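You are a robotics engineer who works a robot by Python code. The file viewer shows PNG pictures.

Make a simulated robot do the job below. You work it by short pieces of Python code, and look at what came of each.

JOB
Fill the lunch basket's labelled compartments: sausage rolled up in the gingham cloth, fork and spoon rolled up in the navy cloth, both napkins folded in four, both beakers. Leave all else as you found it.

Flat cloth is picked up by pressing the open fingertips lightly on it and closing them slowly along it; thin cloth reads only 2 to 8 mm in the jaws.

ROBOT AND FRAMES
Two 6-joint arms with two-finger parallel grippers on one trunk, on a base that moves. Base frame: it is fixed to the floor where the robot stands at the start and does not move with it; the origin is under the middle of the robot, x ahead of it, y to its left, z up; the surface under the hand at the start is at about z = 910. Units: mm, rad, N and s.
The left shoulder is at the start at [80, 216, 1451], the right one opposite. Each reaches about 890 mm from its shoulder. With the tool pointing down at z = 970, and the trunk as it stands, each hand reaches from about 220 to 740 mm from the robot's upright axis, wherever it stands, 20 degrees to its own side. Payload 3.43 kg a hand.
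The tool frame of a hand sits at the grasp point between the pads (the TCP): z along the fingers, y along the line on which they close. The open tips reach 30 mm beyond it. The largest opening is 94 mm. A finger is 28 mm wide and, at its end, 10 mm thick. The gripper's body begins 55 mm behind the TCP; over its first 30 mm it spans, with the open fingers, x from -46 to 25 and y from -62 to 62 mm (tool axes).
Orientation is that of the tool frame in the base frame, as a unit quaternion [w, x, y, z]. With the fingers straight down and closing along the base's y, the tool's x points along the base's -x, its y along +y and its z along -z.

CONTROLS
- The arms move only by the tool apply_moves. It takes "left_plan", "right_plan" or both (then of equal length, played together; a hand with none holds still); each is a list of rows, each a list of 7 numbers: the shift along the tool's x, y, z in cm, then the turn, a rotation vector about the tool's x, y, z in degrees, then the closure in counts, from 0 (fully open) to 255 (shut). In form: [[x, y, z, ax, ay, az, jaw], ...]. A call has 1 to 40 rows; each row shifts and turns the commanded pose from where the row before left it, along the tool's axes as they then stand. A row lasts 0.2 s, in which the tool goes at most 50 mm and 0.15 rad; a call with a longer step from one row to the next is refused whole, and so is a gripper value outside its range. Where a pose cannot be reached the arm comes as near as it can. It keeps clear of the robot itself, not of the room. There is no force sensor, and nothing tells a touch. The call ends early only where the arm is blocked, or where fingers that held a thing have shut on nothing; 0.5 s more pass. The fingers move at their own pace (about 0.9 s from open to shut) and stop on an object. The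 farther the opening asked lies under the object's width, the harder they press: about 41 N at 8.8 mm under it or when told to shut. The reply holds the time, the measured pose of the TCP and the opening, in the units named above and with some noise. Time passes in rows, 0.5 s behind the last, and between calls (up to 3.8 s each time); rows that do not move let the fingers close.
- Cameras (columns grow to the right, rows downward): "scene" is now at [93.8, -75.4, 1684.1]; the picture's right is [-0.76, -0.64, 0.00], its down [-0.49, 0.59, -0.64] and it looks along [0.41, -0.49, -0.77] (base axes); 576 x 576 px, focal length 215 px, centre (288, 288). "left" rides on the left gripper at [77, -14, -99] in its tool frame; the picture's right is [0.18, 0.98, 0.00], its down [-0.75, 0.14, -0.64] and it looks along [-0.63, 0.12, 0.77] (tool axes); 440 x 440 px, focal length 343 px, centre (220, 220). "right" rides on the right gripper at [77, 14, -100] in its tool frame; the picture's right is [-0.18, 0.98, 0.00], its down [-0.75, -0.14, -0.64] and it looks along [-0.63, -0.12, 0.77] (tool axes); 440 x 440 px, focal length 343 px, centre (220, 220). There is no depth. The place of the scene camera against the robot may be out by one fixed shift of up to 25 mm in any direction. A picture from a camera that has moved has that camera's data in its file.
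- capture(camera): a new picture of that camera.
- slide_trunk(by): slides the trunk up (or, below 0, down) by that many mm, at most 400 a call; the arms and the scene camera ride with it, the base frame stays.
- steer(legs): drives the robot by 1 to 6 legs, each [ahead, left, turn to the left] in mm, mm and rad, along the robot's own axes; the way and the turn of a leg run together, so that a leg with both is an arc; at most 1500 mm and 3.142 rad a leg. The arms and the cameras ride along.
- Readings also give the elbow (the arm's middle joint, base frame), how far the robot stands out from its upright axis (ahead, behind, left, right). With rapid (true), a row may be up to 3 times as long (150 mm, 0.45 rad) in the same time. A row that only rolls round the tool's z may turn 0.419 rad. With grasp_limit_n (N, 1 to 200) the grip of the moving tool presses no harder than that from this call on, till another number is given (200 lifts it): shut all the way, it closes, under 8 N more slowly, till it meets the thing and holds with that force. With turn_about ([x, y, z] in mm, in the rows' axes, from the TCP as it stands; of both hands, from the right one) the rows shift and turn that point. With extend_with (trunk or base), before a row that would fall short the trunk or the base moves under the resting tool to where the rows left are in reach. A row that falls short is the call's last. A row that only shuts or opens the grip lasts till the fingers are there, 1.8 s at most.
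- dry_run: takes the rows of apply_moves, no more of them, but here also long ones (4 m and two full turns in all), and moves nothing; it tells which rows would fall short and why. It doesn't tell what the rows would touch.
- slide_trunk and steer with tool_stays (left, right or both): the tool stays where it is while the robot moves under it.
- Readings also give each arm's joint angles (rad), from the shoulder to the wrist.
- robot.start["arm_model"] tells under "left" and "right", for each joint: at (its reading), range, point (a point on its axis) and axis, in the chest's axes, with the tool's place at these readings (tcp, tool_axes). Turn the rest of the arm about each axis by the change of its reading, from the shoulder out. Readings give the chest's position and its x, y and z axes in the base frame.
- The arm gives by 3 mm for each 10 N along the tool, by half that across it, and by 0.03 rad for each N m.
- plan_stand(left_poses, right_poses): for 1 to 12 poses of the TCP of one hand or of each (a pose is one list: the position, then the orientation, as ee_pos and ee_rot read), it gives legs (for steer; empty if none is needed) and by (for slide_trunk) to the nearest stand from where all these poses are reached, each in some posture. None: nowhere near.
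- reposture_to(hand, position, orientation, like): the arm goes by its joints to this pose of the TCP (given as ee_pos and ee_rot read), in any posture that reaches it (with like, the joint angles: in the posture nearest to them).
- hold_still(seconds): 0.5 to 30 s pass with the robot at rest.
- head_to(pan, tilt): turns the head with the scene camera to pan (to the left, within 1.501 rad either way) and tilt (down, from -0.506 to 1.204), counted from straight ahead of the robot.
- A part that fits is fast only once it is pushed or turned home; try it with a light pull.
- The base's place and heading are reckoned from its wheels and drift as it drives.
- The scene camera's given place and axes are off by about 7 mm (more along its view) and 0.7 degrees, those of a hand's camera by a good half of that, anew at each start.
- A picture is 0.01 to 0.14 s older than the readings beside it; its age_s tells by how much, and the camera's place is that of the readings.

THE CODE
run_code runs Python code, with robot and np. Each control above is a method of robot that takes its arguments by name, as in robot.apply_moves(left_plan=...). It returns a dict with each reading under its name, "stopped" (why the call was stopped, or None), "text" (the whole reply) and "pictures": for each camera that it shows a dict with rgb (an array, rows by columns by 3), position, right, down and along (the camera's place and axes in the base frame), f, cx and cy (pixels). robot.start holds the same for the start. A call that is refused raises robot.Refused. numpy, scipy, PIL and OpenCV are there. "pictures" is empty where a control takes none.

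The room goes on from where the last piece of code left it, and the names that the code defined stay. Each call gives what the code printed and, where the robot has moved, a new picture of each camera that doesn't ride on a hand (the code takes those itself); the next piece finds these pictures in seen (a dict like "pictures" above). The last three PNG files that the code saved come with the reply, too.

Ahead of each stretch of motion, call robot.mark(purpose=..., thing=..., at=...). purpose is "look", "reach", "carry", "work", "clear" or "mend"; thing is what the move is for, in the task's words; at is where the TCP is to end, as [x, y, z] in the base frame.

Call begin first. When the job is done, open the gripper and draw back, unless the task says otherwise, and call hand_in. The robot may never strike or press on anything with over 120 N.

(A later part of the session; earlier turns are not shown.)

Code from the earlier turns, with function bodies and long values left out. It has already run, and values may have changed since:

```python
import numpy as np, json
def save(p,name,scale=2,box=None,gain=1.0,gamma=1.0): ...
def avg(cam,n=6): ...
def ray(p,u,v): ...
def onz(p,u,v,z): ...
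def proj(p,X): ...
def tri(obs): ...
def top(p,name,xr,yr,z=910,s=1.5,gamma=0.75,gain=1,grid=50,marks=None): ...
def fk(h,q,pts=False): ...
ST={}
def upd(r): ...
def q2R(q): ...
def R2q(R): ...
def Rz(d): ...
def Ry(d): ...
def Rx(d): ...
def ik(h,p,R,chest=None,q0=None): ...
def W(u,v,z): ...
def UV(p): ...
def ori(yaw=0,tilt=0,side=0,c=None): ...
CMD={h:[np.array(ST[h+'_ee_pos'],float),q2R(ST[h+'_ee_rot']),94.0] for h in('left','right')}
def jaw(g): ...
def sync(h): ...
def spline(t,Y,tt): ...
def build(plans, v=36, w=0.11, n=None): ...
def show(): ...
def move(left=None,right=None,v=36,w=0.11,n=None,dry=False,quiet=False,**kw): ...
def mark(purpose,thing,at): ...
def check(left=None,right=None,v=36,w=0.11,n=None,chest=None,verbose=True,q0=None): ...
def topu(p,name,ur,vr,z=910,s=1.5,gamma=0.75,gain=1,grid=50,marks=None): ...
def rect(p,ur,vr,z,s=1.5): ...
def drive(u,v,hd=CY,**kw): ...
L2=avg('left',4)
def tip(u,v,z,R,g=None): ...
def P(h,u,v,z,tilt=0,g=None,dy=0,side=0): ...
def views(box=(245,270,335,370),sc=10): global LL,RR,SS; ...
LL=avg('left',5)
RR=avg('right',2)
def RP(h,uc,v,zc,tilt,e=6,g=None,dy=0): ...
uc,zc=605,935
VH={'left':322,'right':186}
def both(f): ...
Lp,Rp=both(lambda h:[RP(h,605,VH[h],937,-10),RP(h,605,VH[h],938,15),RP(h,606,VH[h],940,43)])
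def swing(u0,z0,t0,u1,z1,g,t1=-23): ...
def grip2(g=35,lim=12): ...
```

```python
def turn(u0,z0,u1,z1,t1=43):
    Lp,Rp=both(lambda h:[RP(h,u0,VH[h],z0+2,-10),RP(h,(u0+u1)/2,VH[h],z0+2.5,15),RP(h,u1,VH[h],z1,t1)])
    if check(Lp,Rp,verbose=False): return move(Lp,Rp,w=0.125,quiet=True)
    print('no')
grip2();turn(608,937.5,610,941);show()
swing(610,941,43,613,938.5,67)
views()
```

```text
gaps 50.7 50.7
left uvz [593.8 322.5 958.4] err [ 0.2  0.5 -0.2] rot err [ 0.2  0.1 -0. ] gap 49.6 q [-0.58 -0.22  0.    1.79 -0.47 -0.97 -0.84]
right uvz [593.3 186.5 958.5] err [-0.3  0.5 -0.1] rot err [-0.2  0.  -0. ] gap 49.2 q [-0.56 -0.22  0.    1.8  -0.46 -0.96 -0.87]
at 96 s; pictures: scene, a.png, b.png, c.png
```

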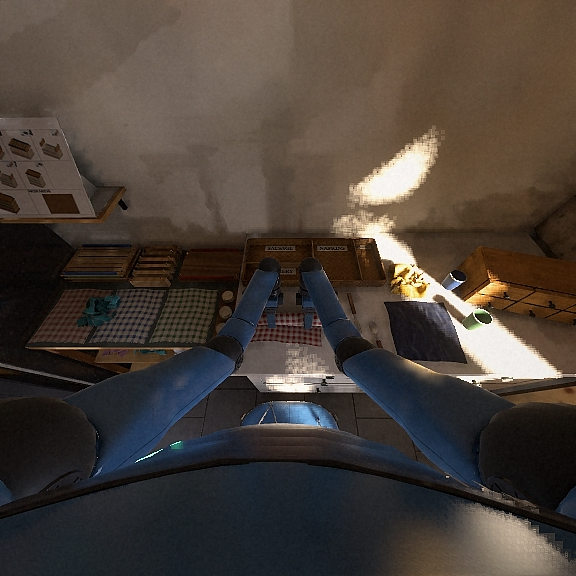

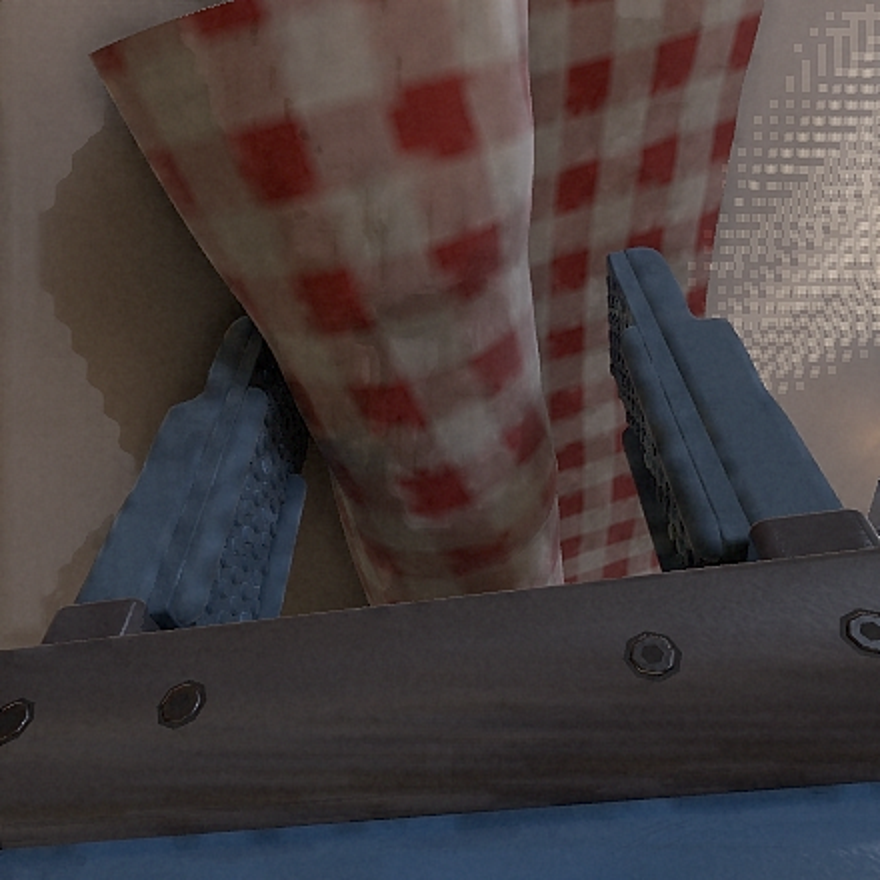

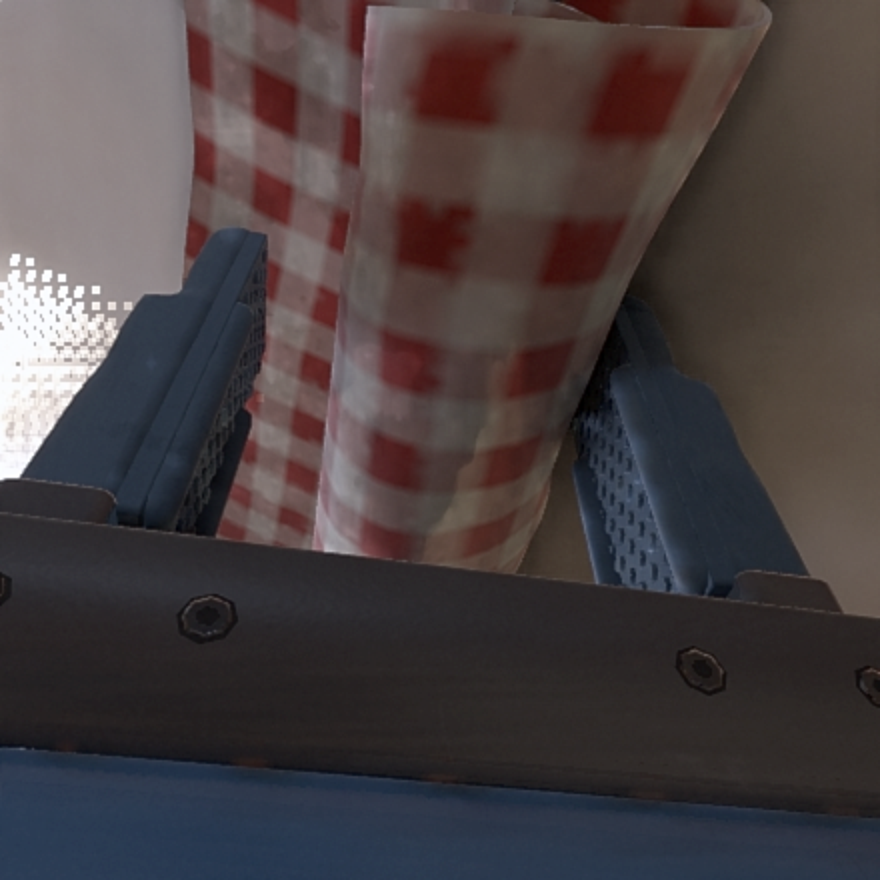

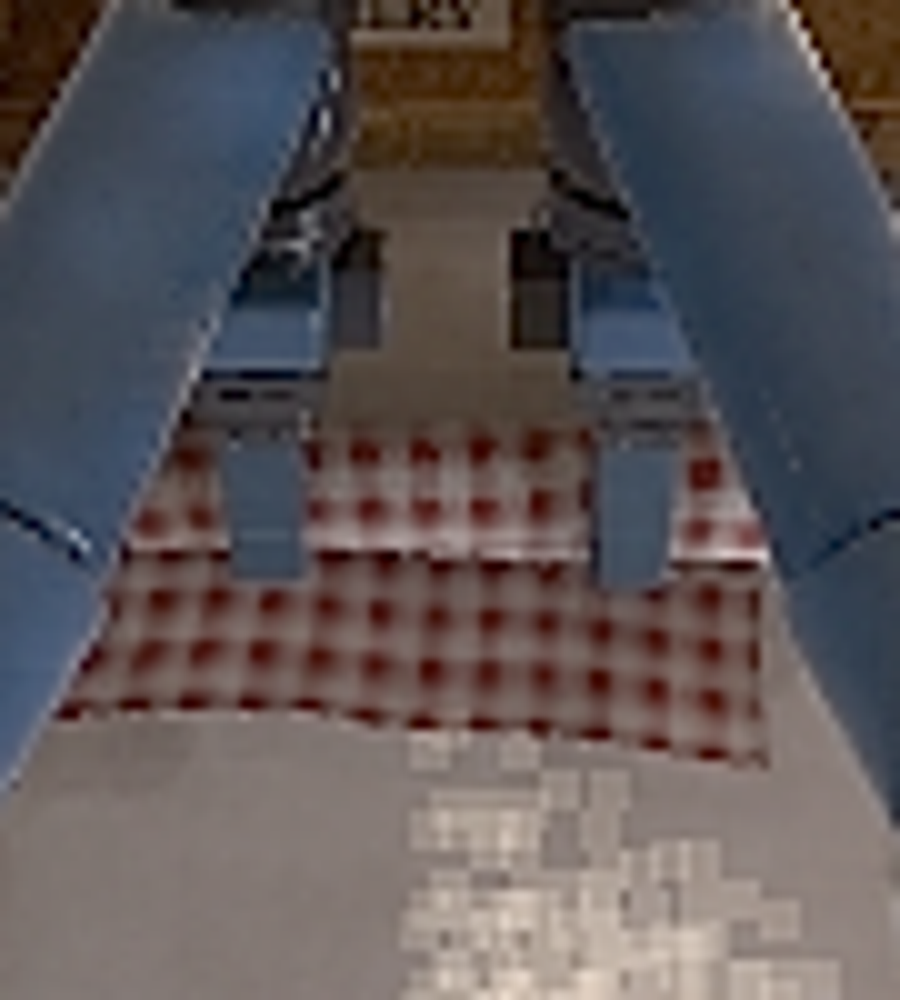

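```python
grip2();turn(613,938.5,613,941.5)
swing(613,941.5,43,618,938.5,68)
SS=avg('scene',4);save(SS,'d.png',10,box=(245,270,335,370),gamma=.7)
grip2();turn(618,938.5,618,941.5)
swing(618,941.5,43,623,938.5,68)
views()
```

```text
gaps 50.7 50.7
gaps 51.8 51.4
at 111 s; pictures: scene, a.png, b.png, c.png
```

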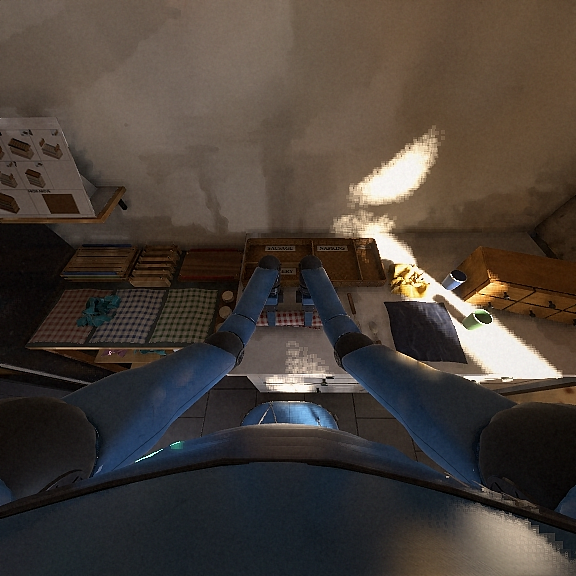

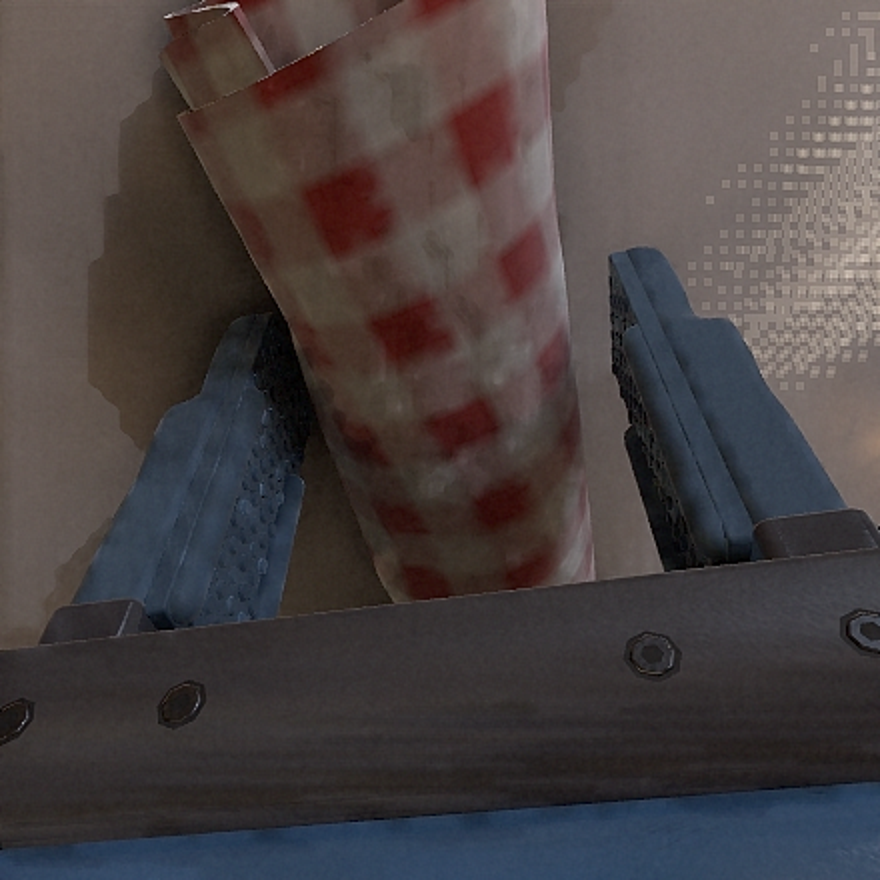

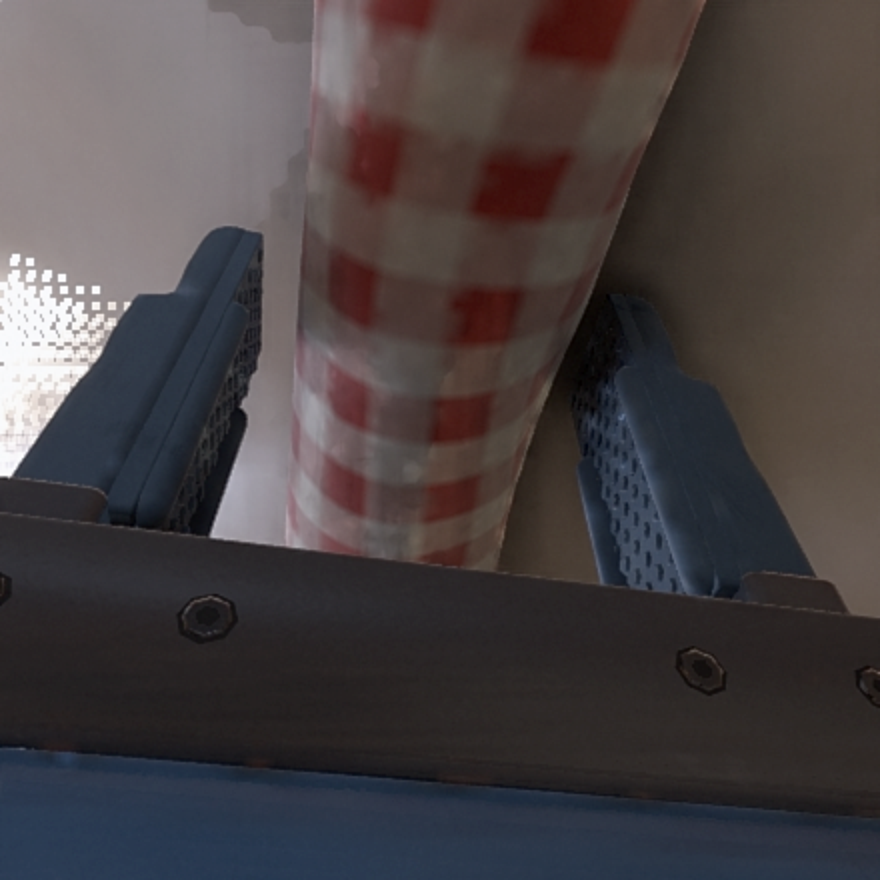

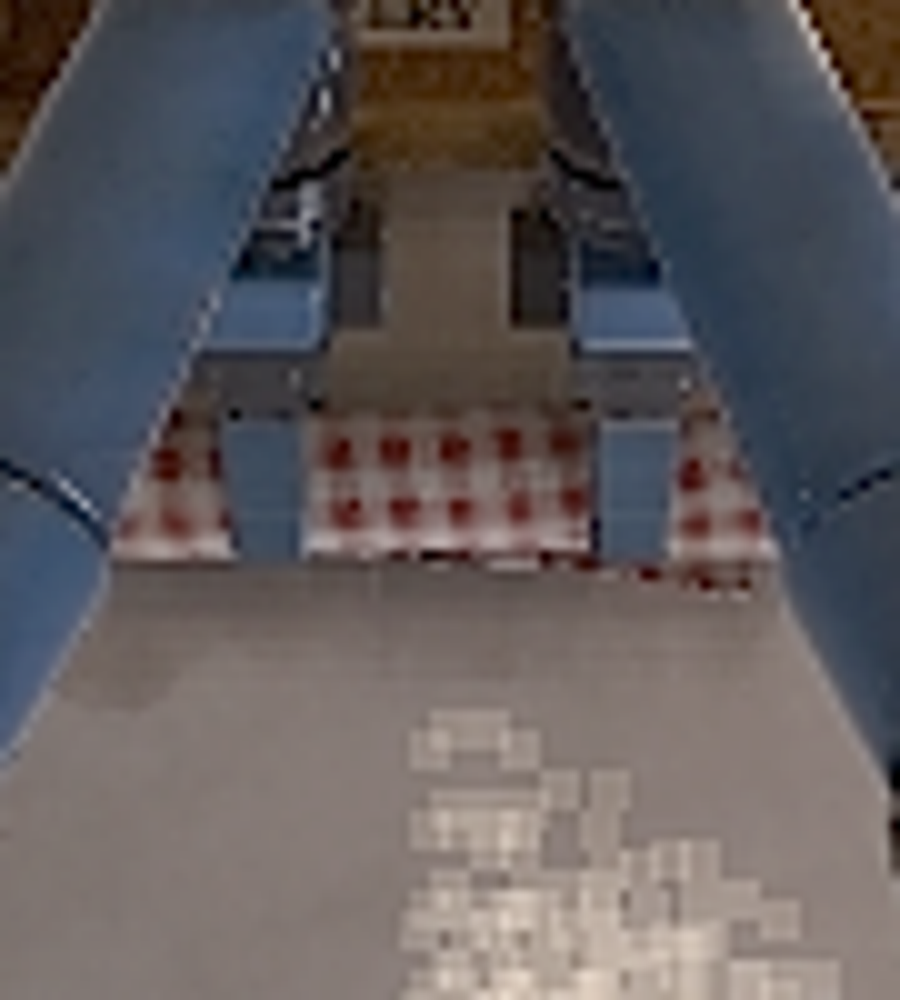

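```python
grip2(lim=14)
VB={'left':364,'right':228}
mark("carry","sausage roll to the SAUSAGE compartment",W(957,228,964))
def VM(h,f): return VH[h]+(VB[h]-VH[h])*f
Lp,Rp=both(lambda h:[RP(h,632,VM(h,0),962,-5),RP(h,710,VM(h,.35),1008,15),RP(h,868,VM(h,1),1008,26)])
if check(Lp,Rp):
    r=move(Lp,Rp,v=[16,28,32])
    views(box=(235,225,345,325),sc=9)
    topu(SS,'d.png',(760,1100),(100,500),z=950,s=2.5,grid=20)
```

```text
gaps 51.4 51.4
left 12 rows; bad [] [] qmin [-0.34  0.24  0.    1.04 -0.09 -1.91 -1.36] qmax [-0.19  0.6   0.    1.63  0.12 -1.2  -1.22] maxstep 0.16 elbow zmin 1163
right 12 rows; bad [] [] qmin [-0.36  0.25  0.    0.88 -0.15 -1.91 -1.27] qmax [-0.29  0.69  0.    1.6   0.12 -1.14 -1.21] maxstep 0.17 elbow zmin 1164
12 rows t= 116.0
left uvz [ 857.4  364.5 1030.5] err [-0.1  0.5  0.9] rot err [-0.   0.2 -0.1] gap 47.7 q [-0.19  0.6   0.    1.04 -0.09 -1.21 -1.36]
right uvz [ 856.9  228.3 1030.3] err [-0.6  0.3  0.7] rot err [-0.   0.2 -0.1] gap 48.1 q [-0.33  0.69  0.    0.89 -0.16 -1.15 -1.21]
at 116 s; pictures: scene, b.png, c.png, d.png
```

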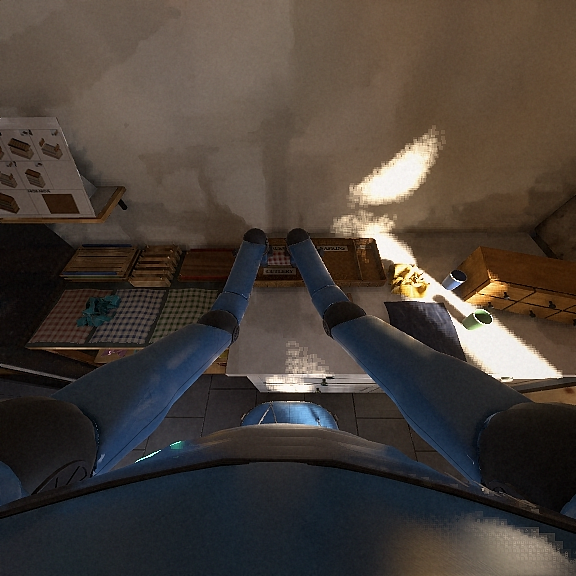

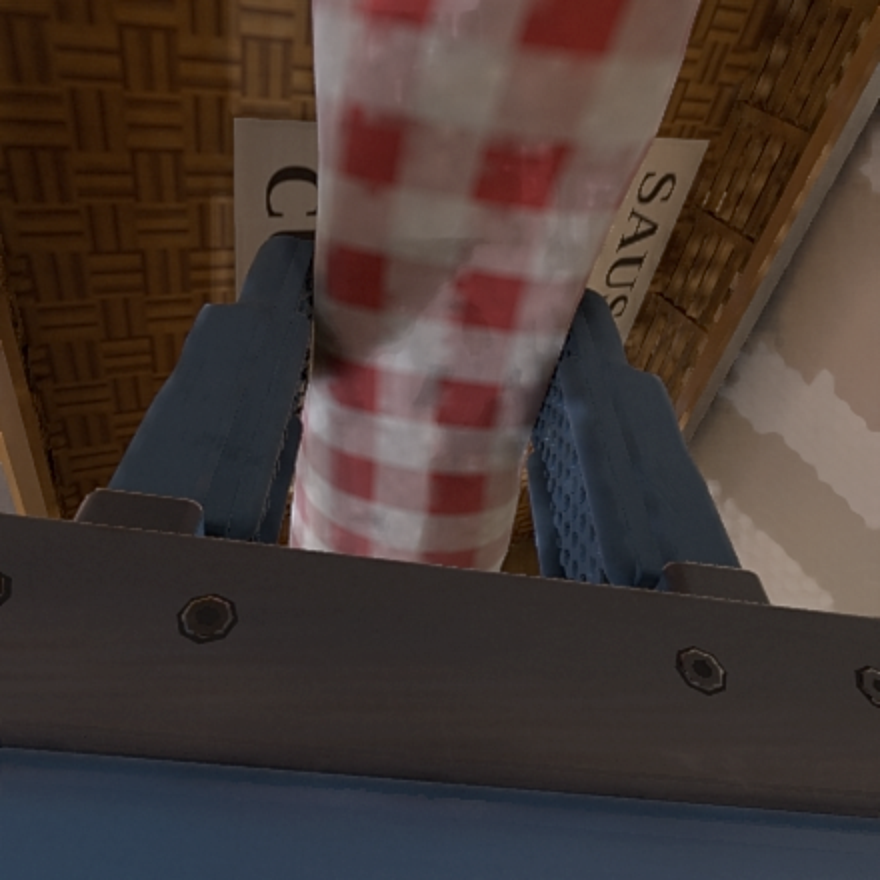

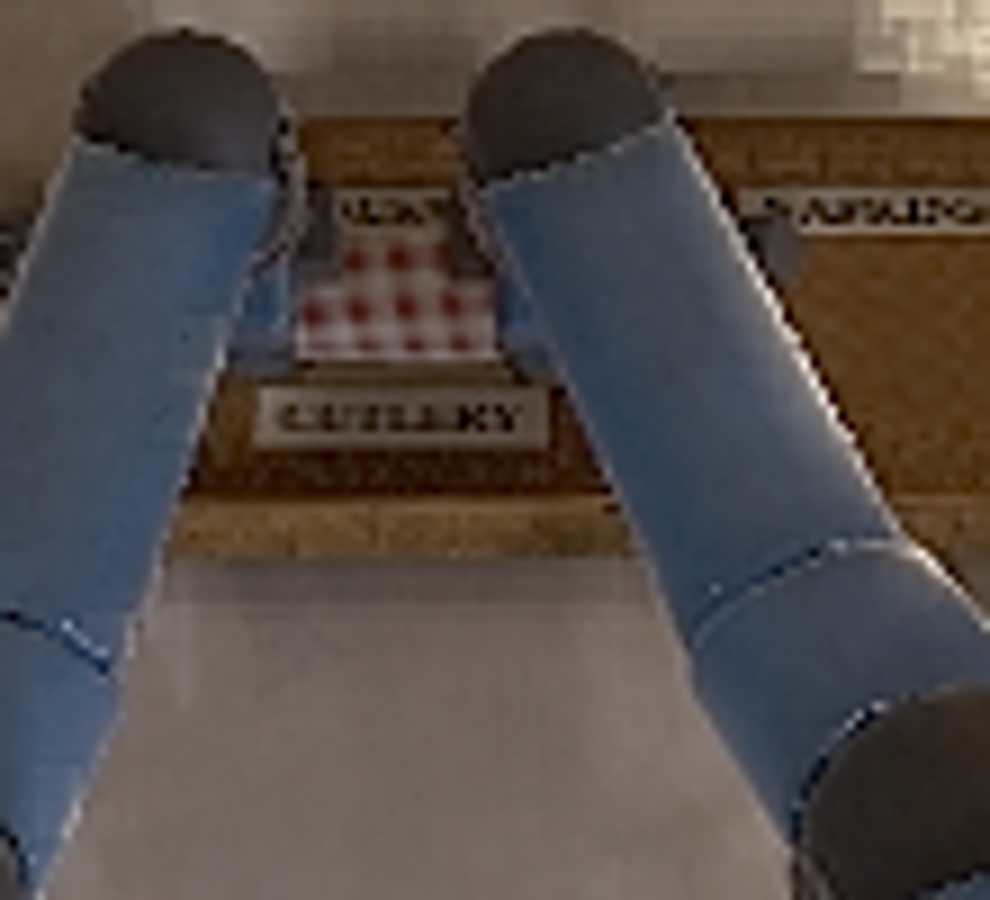

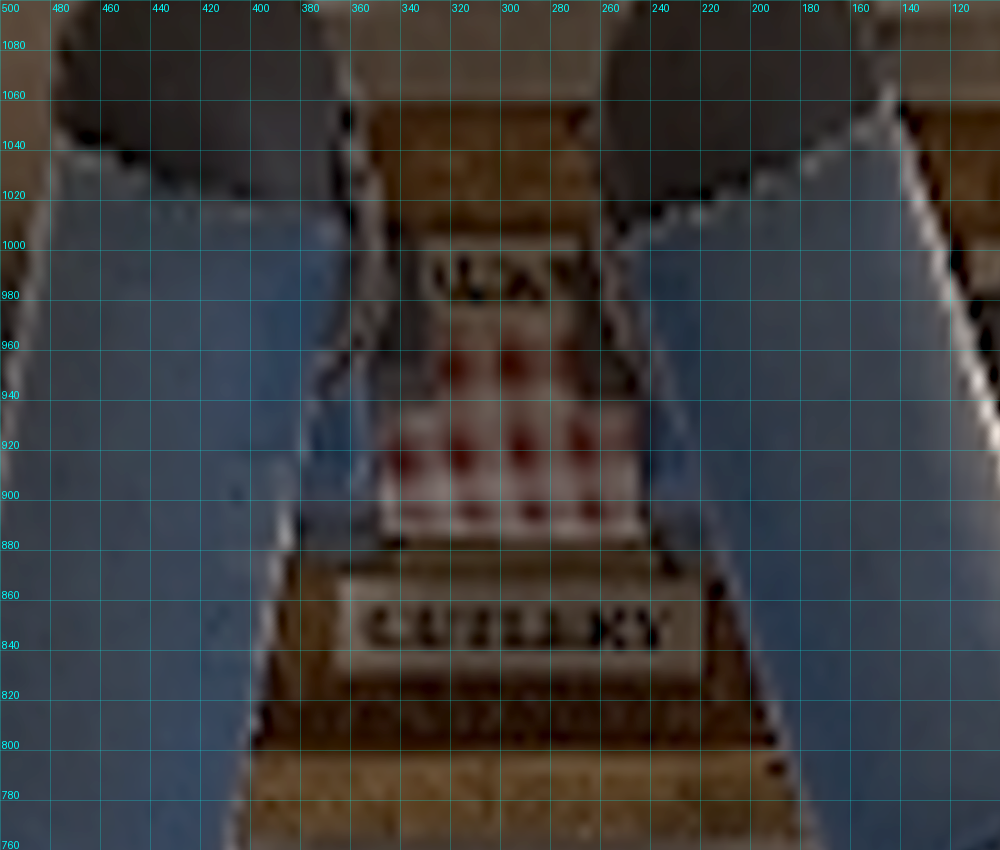

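```python
Lp,Rp=both(lambda h:[RP(h,925,VB[h],990,26),RP(h,946,VB[h],962,27),RP(h,968,VB[h],944,27)])
c=ST['chest position'];ch=[c[0],c[1],c[2]-235,np.degrees(ST['robot x, y, heading'][2])]
if check(Lp,Rp,chest=ch):
    r=robot.slide_trunk(by=-235,tool_stays='both');upd(r);print(r['stopped'],ST['chest position']);show()
    for h in CMD: sync(h)
    views(box=(215,180,365,330),sc=6)
```

```text
left 4 rows; bad [] [] qmin [-0.2   0.79  0.    0.73 -0.09 -1.8  -1.41] qmax [-0.17  1.04  0.    1.45 -0.08 -1.31 -1.4 ] maxstep 0.23 elbow zmin 1044
right 4 rows; bad [] [] qmin [-0.33  0.85  0.    0.44 -0.14 -1.76 -1.3 ] qmax [-0.28  1.18  0.    1.34 -0.13 -1.17 -1.27] maxstep 0.35 elbow zmin 1059
None [178.2, 236.7, 1273.3]
left uvz [ 857.9  364.5 1030.6] err [0.4 0.5 1. ] rot err [-0.   0.2 -0.1] gap 47.7 q [-0.19  0.79  0.    1.46 -0.09 -1.8  -1.41]
right uvz [ 857.4  228.5 1030.5] err [-0.   0.5  0.9] rot err [ 0.1  0.3 -0.1] gap 48.1 q [-0.34  0.85  0.    1.34 -0.14 -1.76 -1.3 ]
at 121 s; pictures: scene, a.png, b.png, c.png
```

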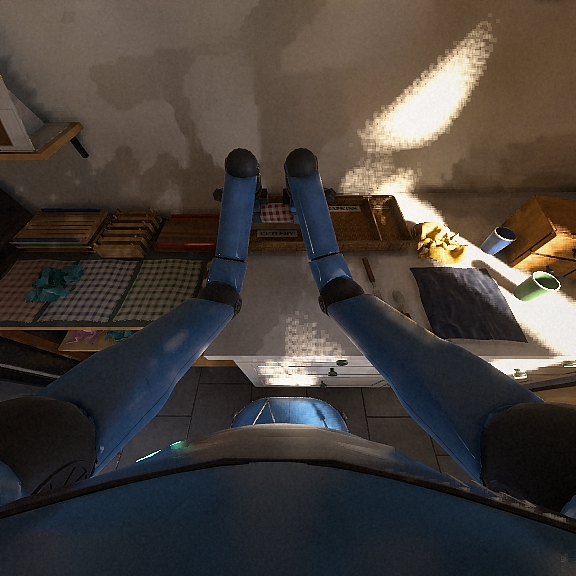

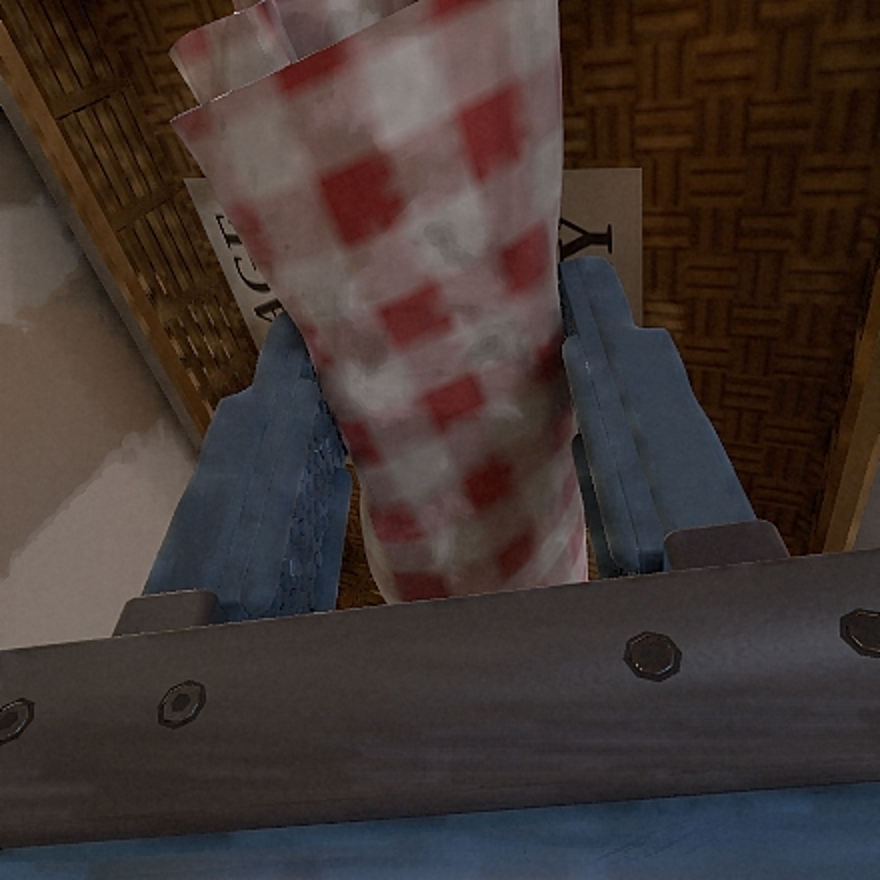

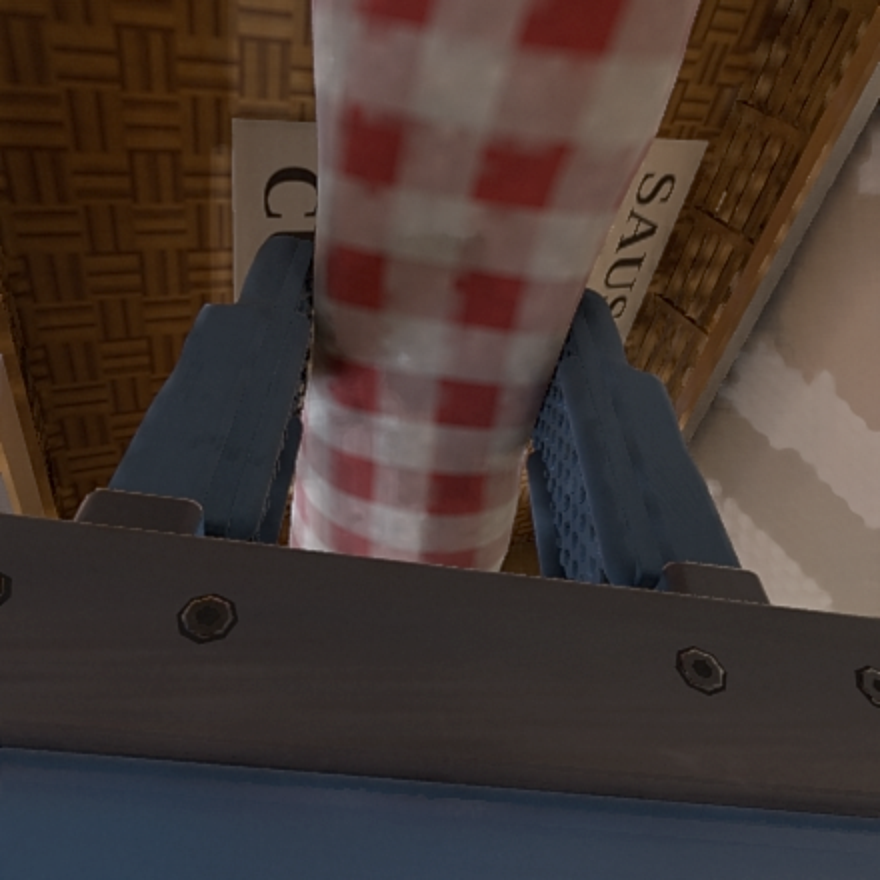

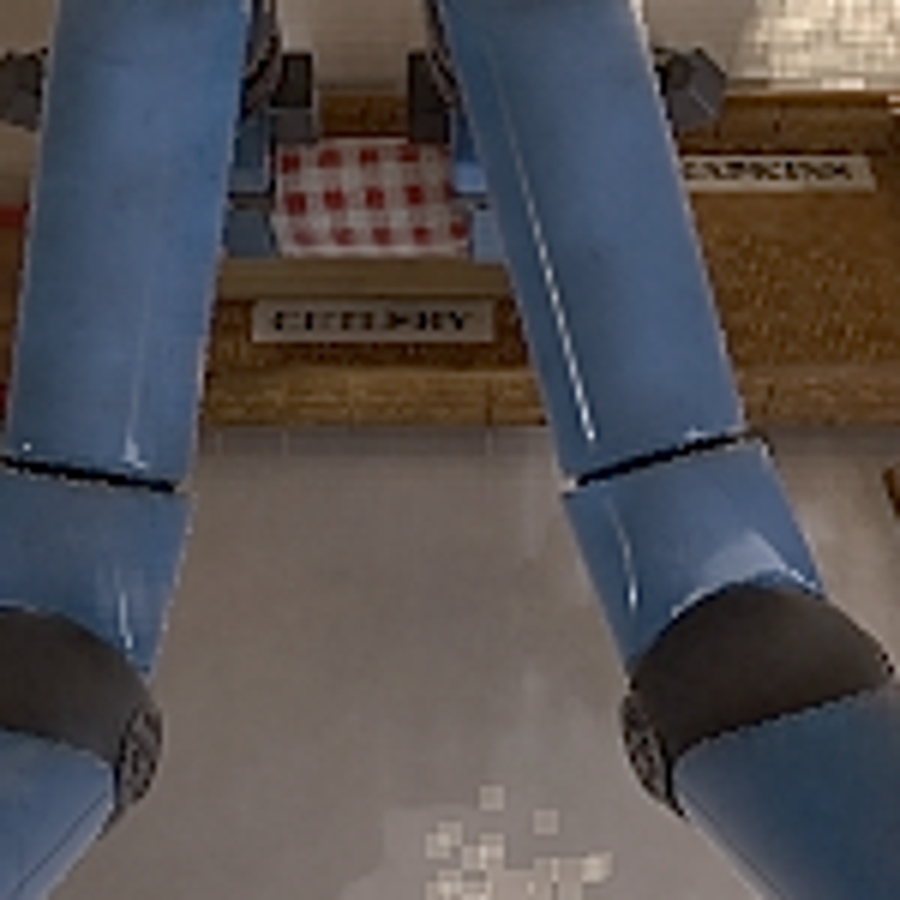

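```python
uv=proj(L2,W(853,377.5,910));print(tri([(L2,*uv),(LL,232/2,119/2)]))
X=tri([(L2,*uv),(LL,232/2,119/2)])[0];print(UV(X))
for z in(912,915,918): print(z,UV(onz(LL,116,59.5,z)).round(1),UV(onz(RR,321,84,z)).round(1),UV(onz(LL,353.5,70.5,z)).round(1),UV(onz(RR,92.5,89.5,z)).round(1))
# roll's right end
print(UV(onz(RR,85,26,1030)),UV(onz(RR,86,61,1025)))
```

```text
(array([891.32153318, 258.88633474, 916.00343717]), [array([-0.4,  0.5]), array([ 0.3, -1.3])])
[846.61723928 380.41485245 916.00343717]
912 [847.3 378.5 912. ] [847.8 228.5 912. ] [1029.8  379.4  912. ] [1030.5  228.5  912. ]
915 [846.7 379.4 915. ] [847.1 227.4 915. ] [1026.4  380.4  915. ] [1027.1  227.3  915. ]
918 [846.  380.4 918. ] [846.4 226.2 918. ] [1023.   381.3  918. ] [1023.7  226.2  918. ]
[ 888.22183528  164.97634217 1030.        ] [ 899.14159589  175.86654721 1025.        ]
at 121 s; pictures: none, as the robot has not moved
```

```python
VB={'left':363.5,'right':227.5}
Lp,Rp=both(lambda h:[RP(h,922,VB[h],992,26),RP(h,944,VB[h],963,27),RP(h,960,VB[h],949,27),RP(h,968,VB[h],943,27)])
r=move(Lp,Rp,v=[22,14,8,5])
views(box=(215,180,365,330),sc=6)
```

```text
11 rows t= 123.6
left uvz [954.7 363.5 970.6] err [-2.4  0.   6.2] rot err [-0.2 -0.3  0. ] gap 48.1 q [-0.16  1.03  0.    0.75 -0.08 -1.32 -1.4 ]
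right uvz [955.1 227.7 970.9] err [-2.   0.2  6.5] rot err [-0.2 -0.9  0.1] gap 48.5 q [-0.29  1.16  0.    0.48 -0.14 -1.18 -1.27]
at 124 s; pictures: scene, a.png, b.png, c.png
```

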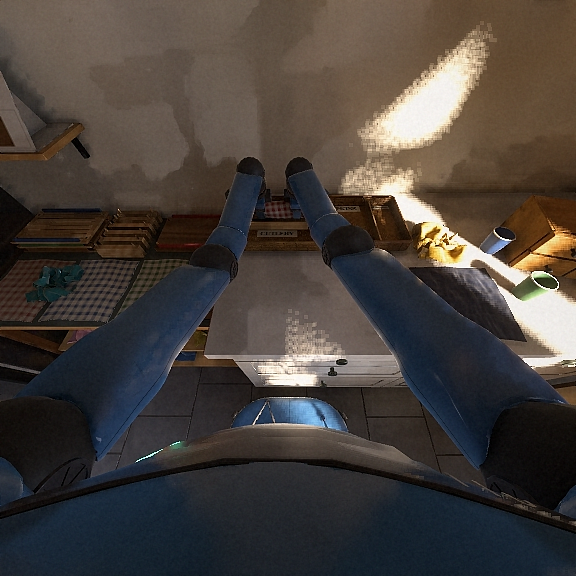

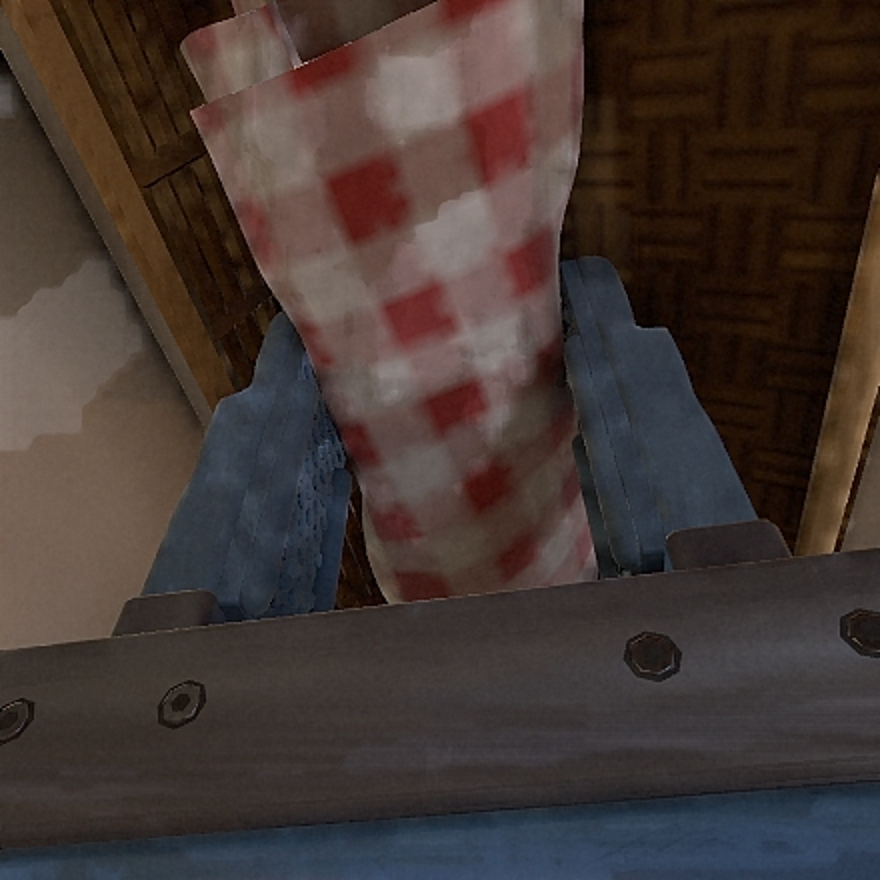

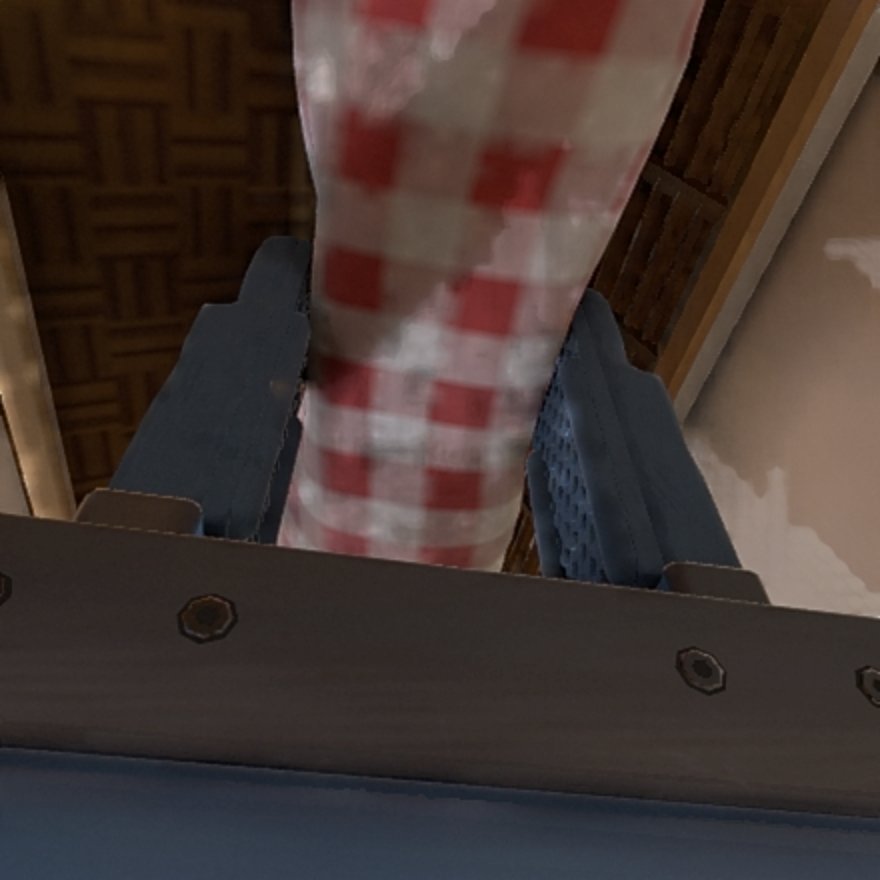

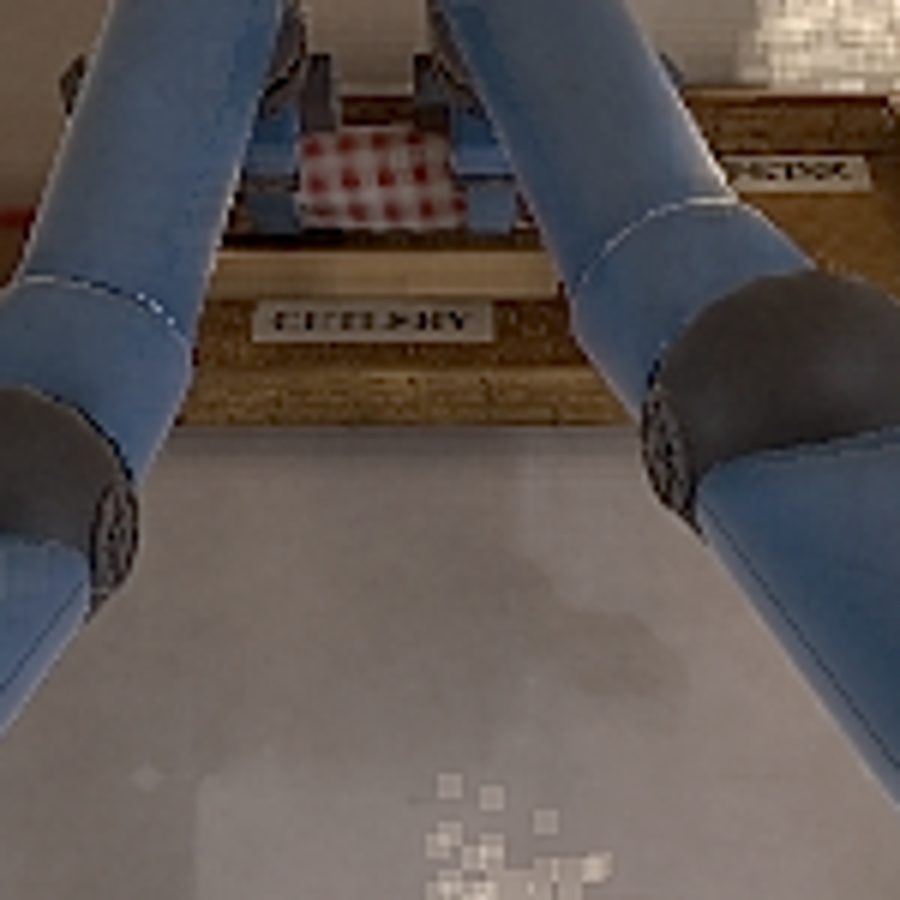

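```python
mark("clear","sausage roll",W(850,225,1060))
Lp,Rp=both(lambda h:[RP(h,966,VB[h],949,27,6,50),RP(h,965.5,VB[h],949,27,6,66),RP(h,944,VB[h],992,27,6,68),RP(h,880,VB[h],1040,32,6,68)])
if check(Lp,Rp):
    r=move(Lp,Rp,v=[10,10,16,30],n=[1,3,0,0])
    views(box=(215,180,365,330),sc=6)
```

```text
left 7 rows; bad [] [] qmin [-0.2   0.81  0.    0.69 -0.11 -1.75 -1.42] qmax [-0.16  1.05  0.    1.49 -0.08 -1.28 -1.4 ] maxstep 0.2 elbow zmin 1050
right 7 rows; bad [] [] qmin [-0.34  0.86  0.    0.28 -0.17 -1.7  -1.31] qmax [-0.29  1.25  0.    1.38 -0.13 -1.08 -1.25] maxstep 0.22 elbow zmin 1066
11 rows t= 126.9
left uvz [ 866.   363.4 1059.6] err [-1.3 -0.1 -0.8] rot err [-0.1 -0.1  0. ] gap 66.2 q [-0.2   0.8   0.    1.52 -0.11 -1.76 -1.42]
right uvz [ 866.   226.6 1059.8] err [-1.3 -0.9 -0.6] rot err [ 0.1 -0.   0.3] gap 66.2 q [-0.34  0.85  0.    1.4  -0.17 -1.72 -1.32]
at 127 s; pictures: scene, a.png, b.png, c.png
```

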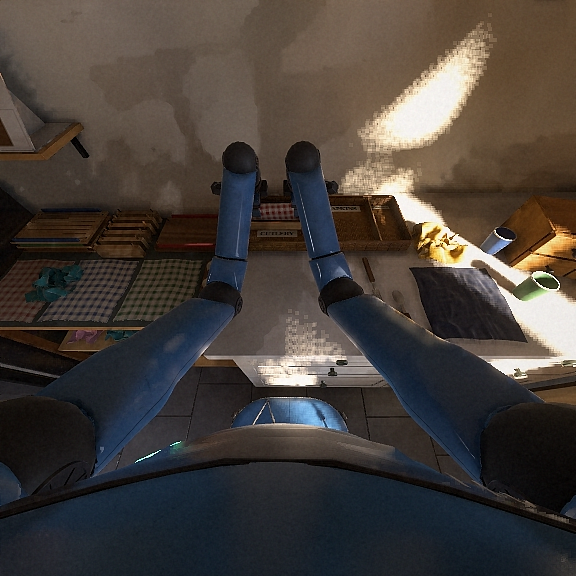

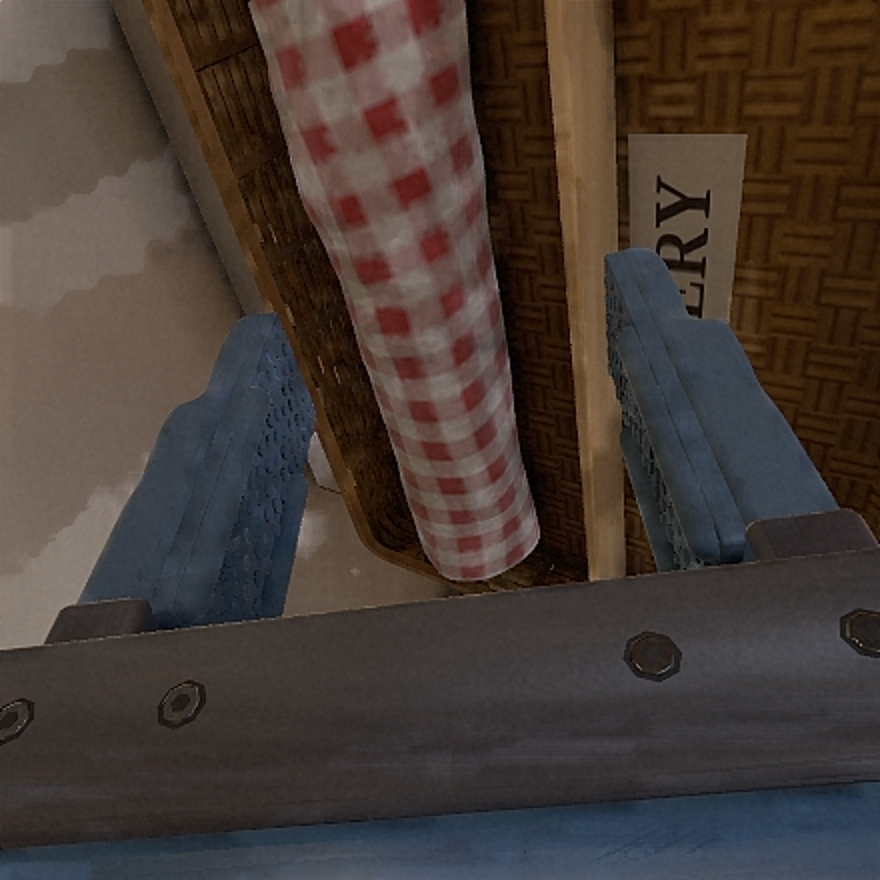

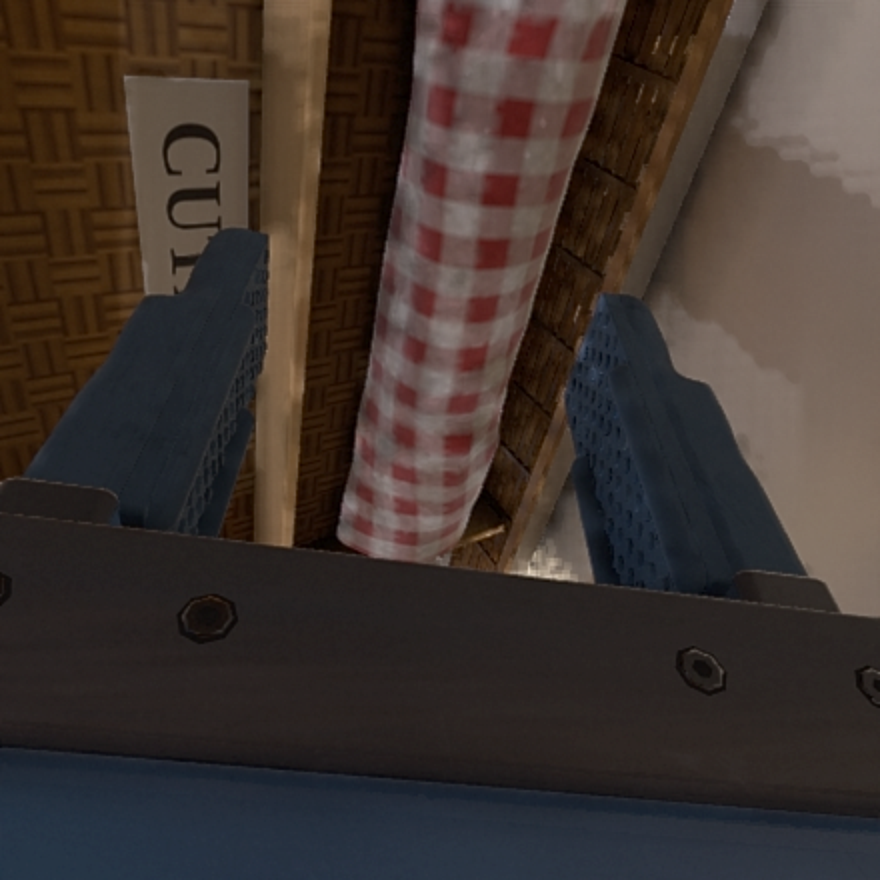

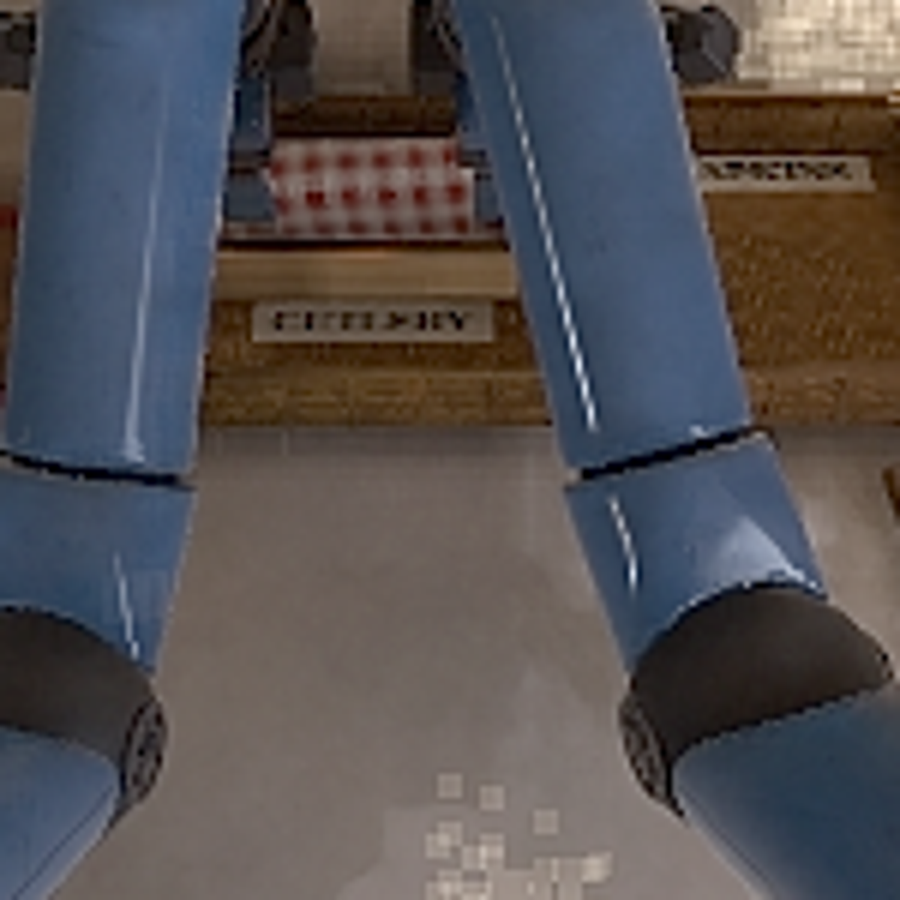

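```python
mark("reach","fork",W(650,-8,1075))
r=robot.slide_trunk(by=232);upd(r)
for h in CMD: sync(h)
bu,bv=UV([*ST['robot x, y, heading'][:2],0])[:2]
Lp=[(W(760,bv+190,1190),ori(-35,20),50),(W(640,bv+242,1080),ori(5,8),36)]
Rp=[(W(730,bv-90,1190),ori(90,28),60),(W(600,bv-135,1085),ori(90,14),43)]
if check(Lp,Rp):
    r=move(Lp,Rp,v=40,w=0.13,grasp_limit_n=200)
    SS=avg('scene',6);save(SS,'d.png',8,box=(235,225,395,295),gamma=.7);S_saus=SS
    r=drive(140,-250);show()
    LL=avg('left',4);RR=avg('right',4);SS=avg('scene',6)
    topu(LL,'a.png',(540,800),(-140,100),z=915,s=3.5,grid=20);topu(SS,'b.png',(380,1100),(-650,200),z=912,s=1.4)
```

```text
left 16 rows; bad [] [] qmin [-0.2   0.17  0.    1.51 -0.11 -1.98 -1.42] qmax [ 0.09  0.8   0.    1.94  0.01 -1.76  0.01] maxstep 0.11 elbow zmin 1152
right 16 rows; bad [] [] qmin [-0.34  0.04  0.    1.4  -0.17 -1.91 -1.35] qmax [-0.26  0.86  0.    2.1  -0.06 -1.72 -1.32] maxstep 0.07 elbow zmin 1142
14 rows t= 133.8
left uvz [ 640.9  505.7 1080.7] err [0.9 0.5 0.7] rot err [ 0.3 -0.3  0.2] gap 36.3 q [ 0.09  0.17  0.    1.95  0.   -1.97  0.01]
right uvz [ 600.8  129.8 1083.4] err [ 0.8  1.6 -1.6] rot err [ 0.  -0.2 -0.3] gap 42.5 q [-0.26  0.04  0.    2.1  -0.06 -1.9  -1.34]
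stopped None base uv [ 137.7 -247.8    0. ] -8.37 chest [102.5, -265.0, 1502.7]
left uvz [ 636.    -2.2 1080.5] err [0. 0. 0.] rot err [0. 0. 0.] gap 36.3 q [ 0.09  0.17  0.    1.95  0.   -1.97  0.01]
right uvz [ 596.3 -378.1 1084.1] err [0. 0. 0.] rot err [0. 0. 0.] gap 42.5 q [-0.26  0.04  0.    2.1  -0.06 -1.9  -1.34]
at 137 s; pictures: scene, d.png, a.png, b.png
```

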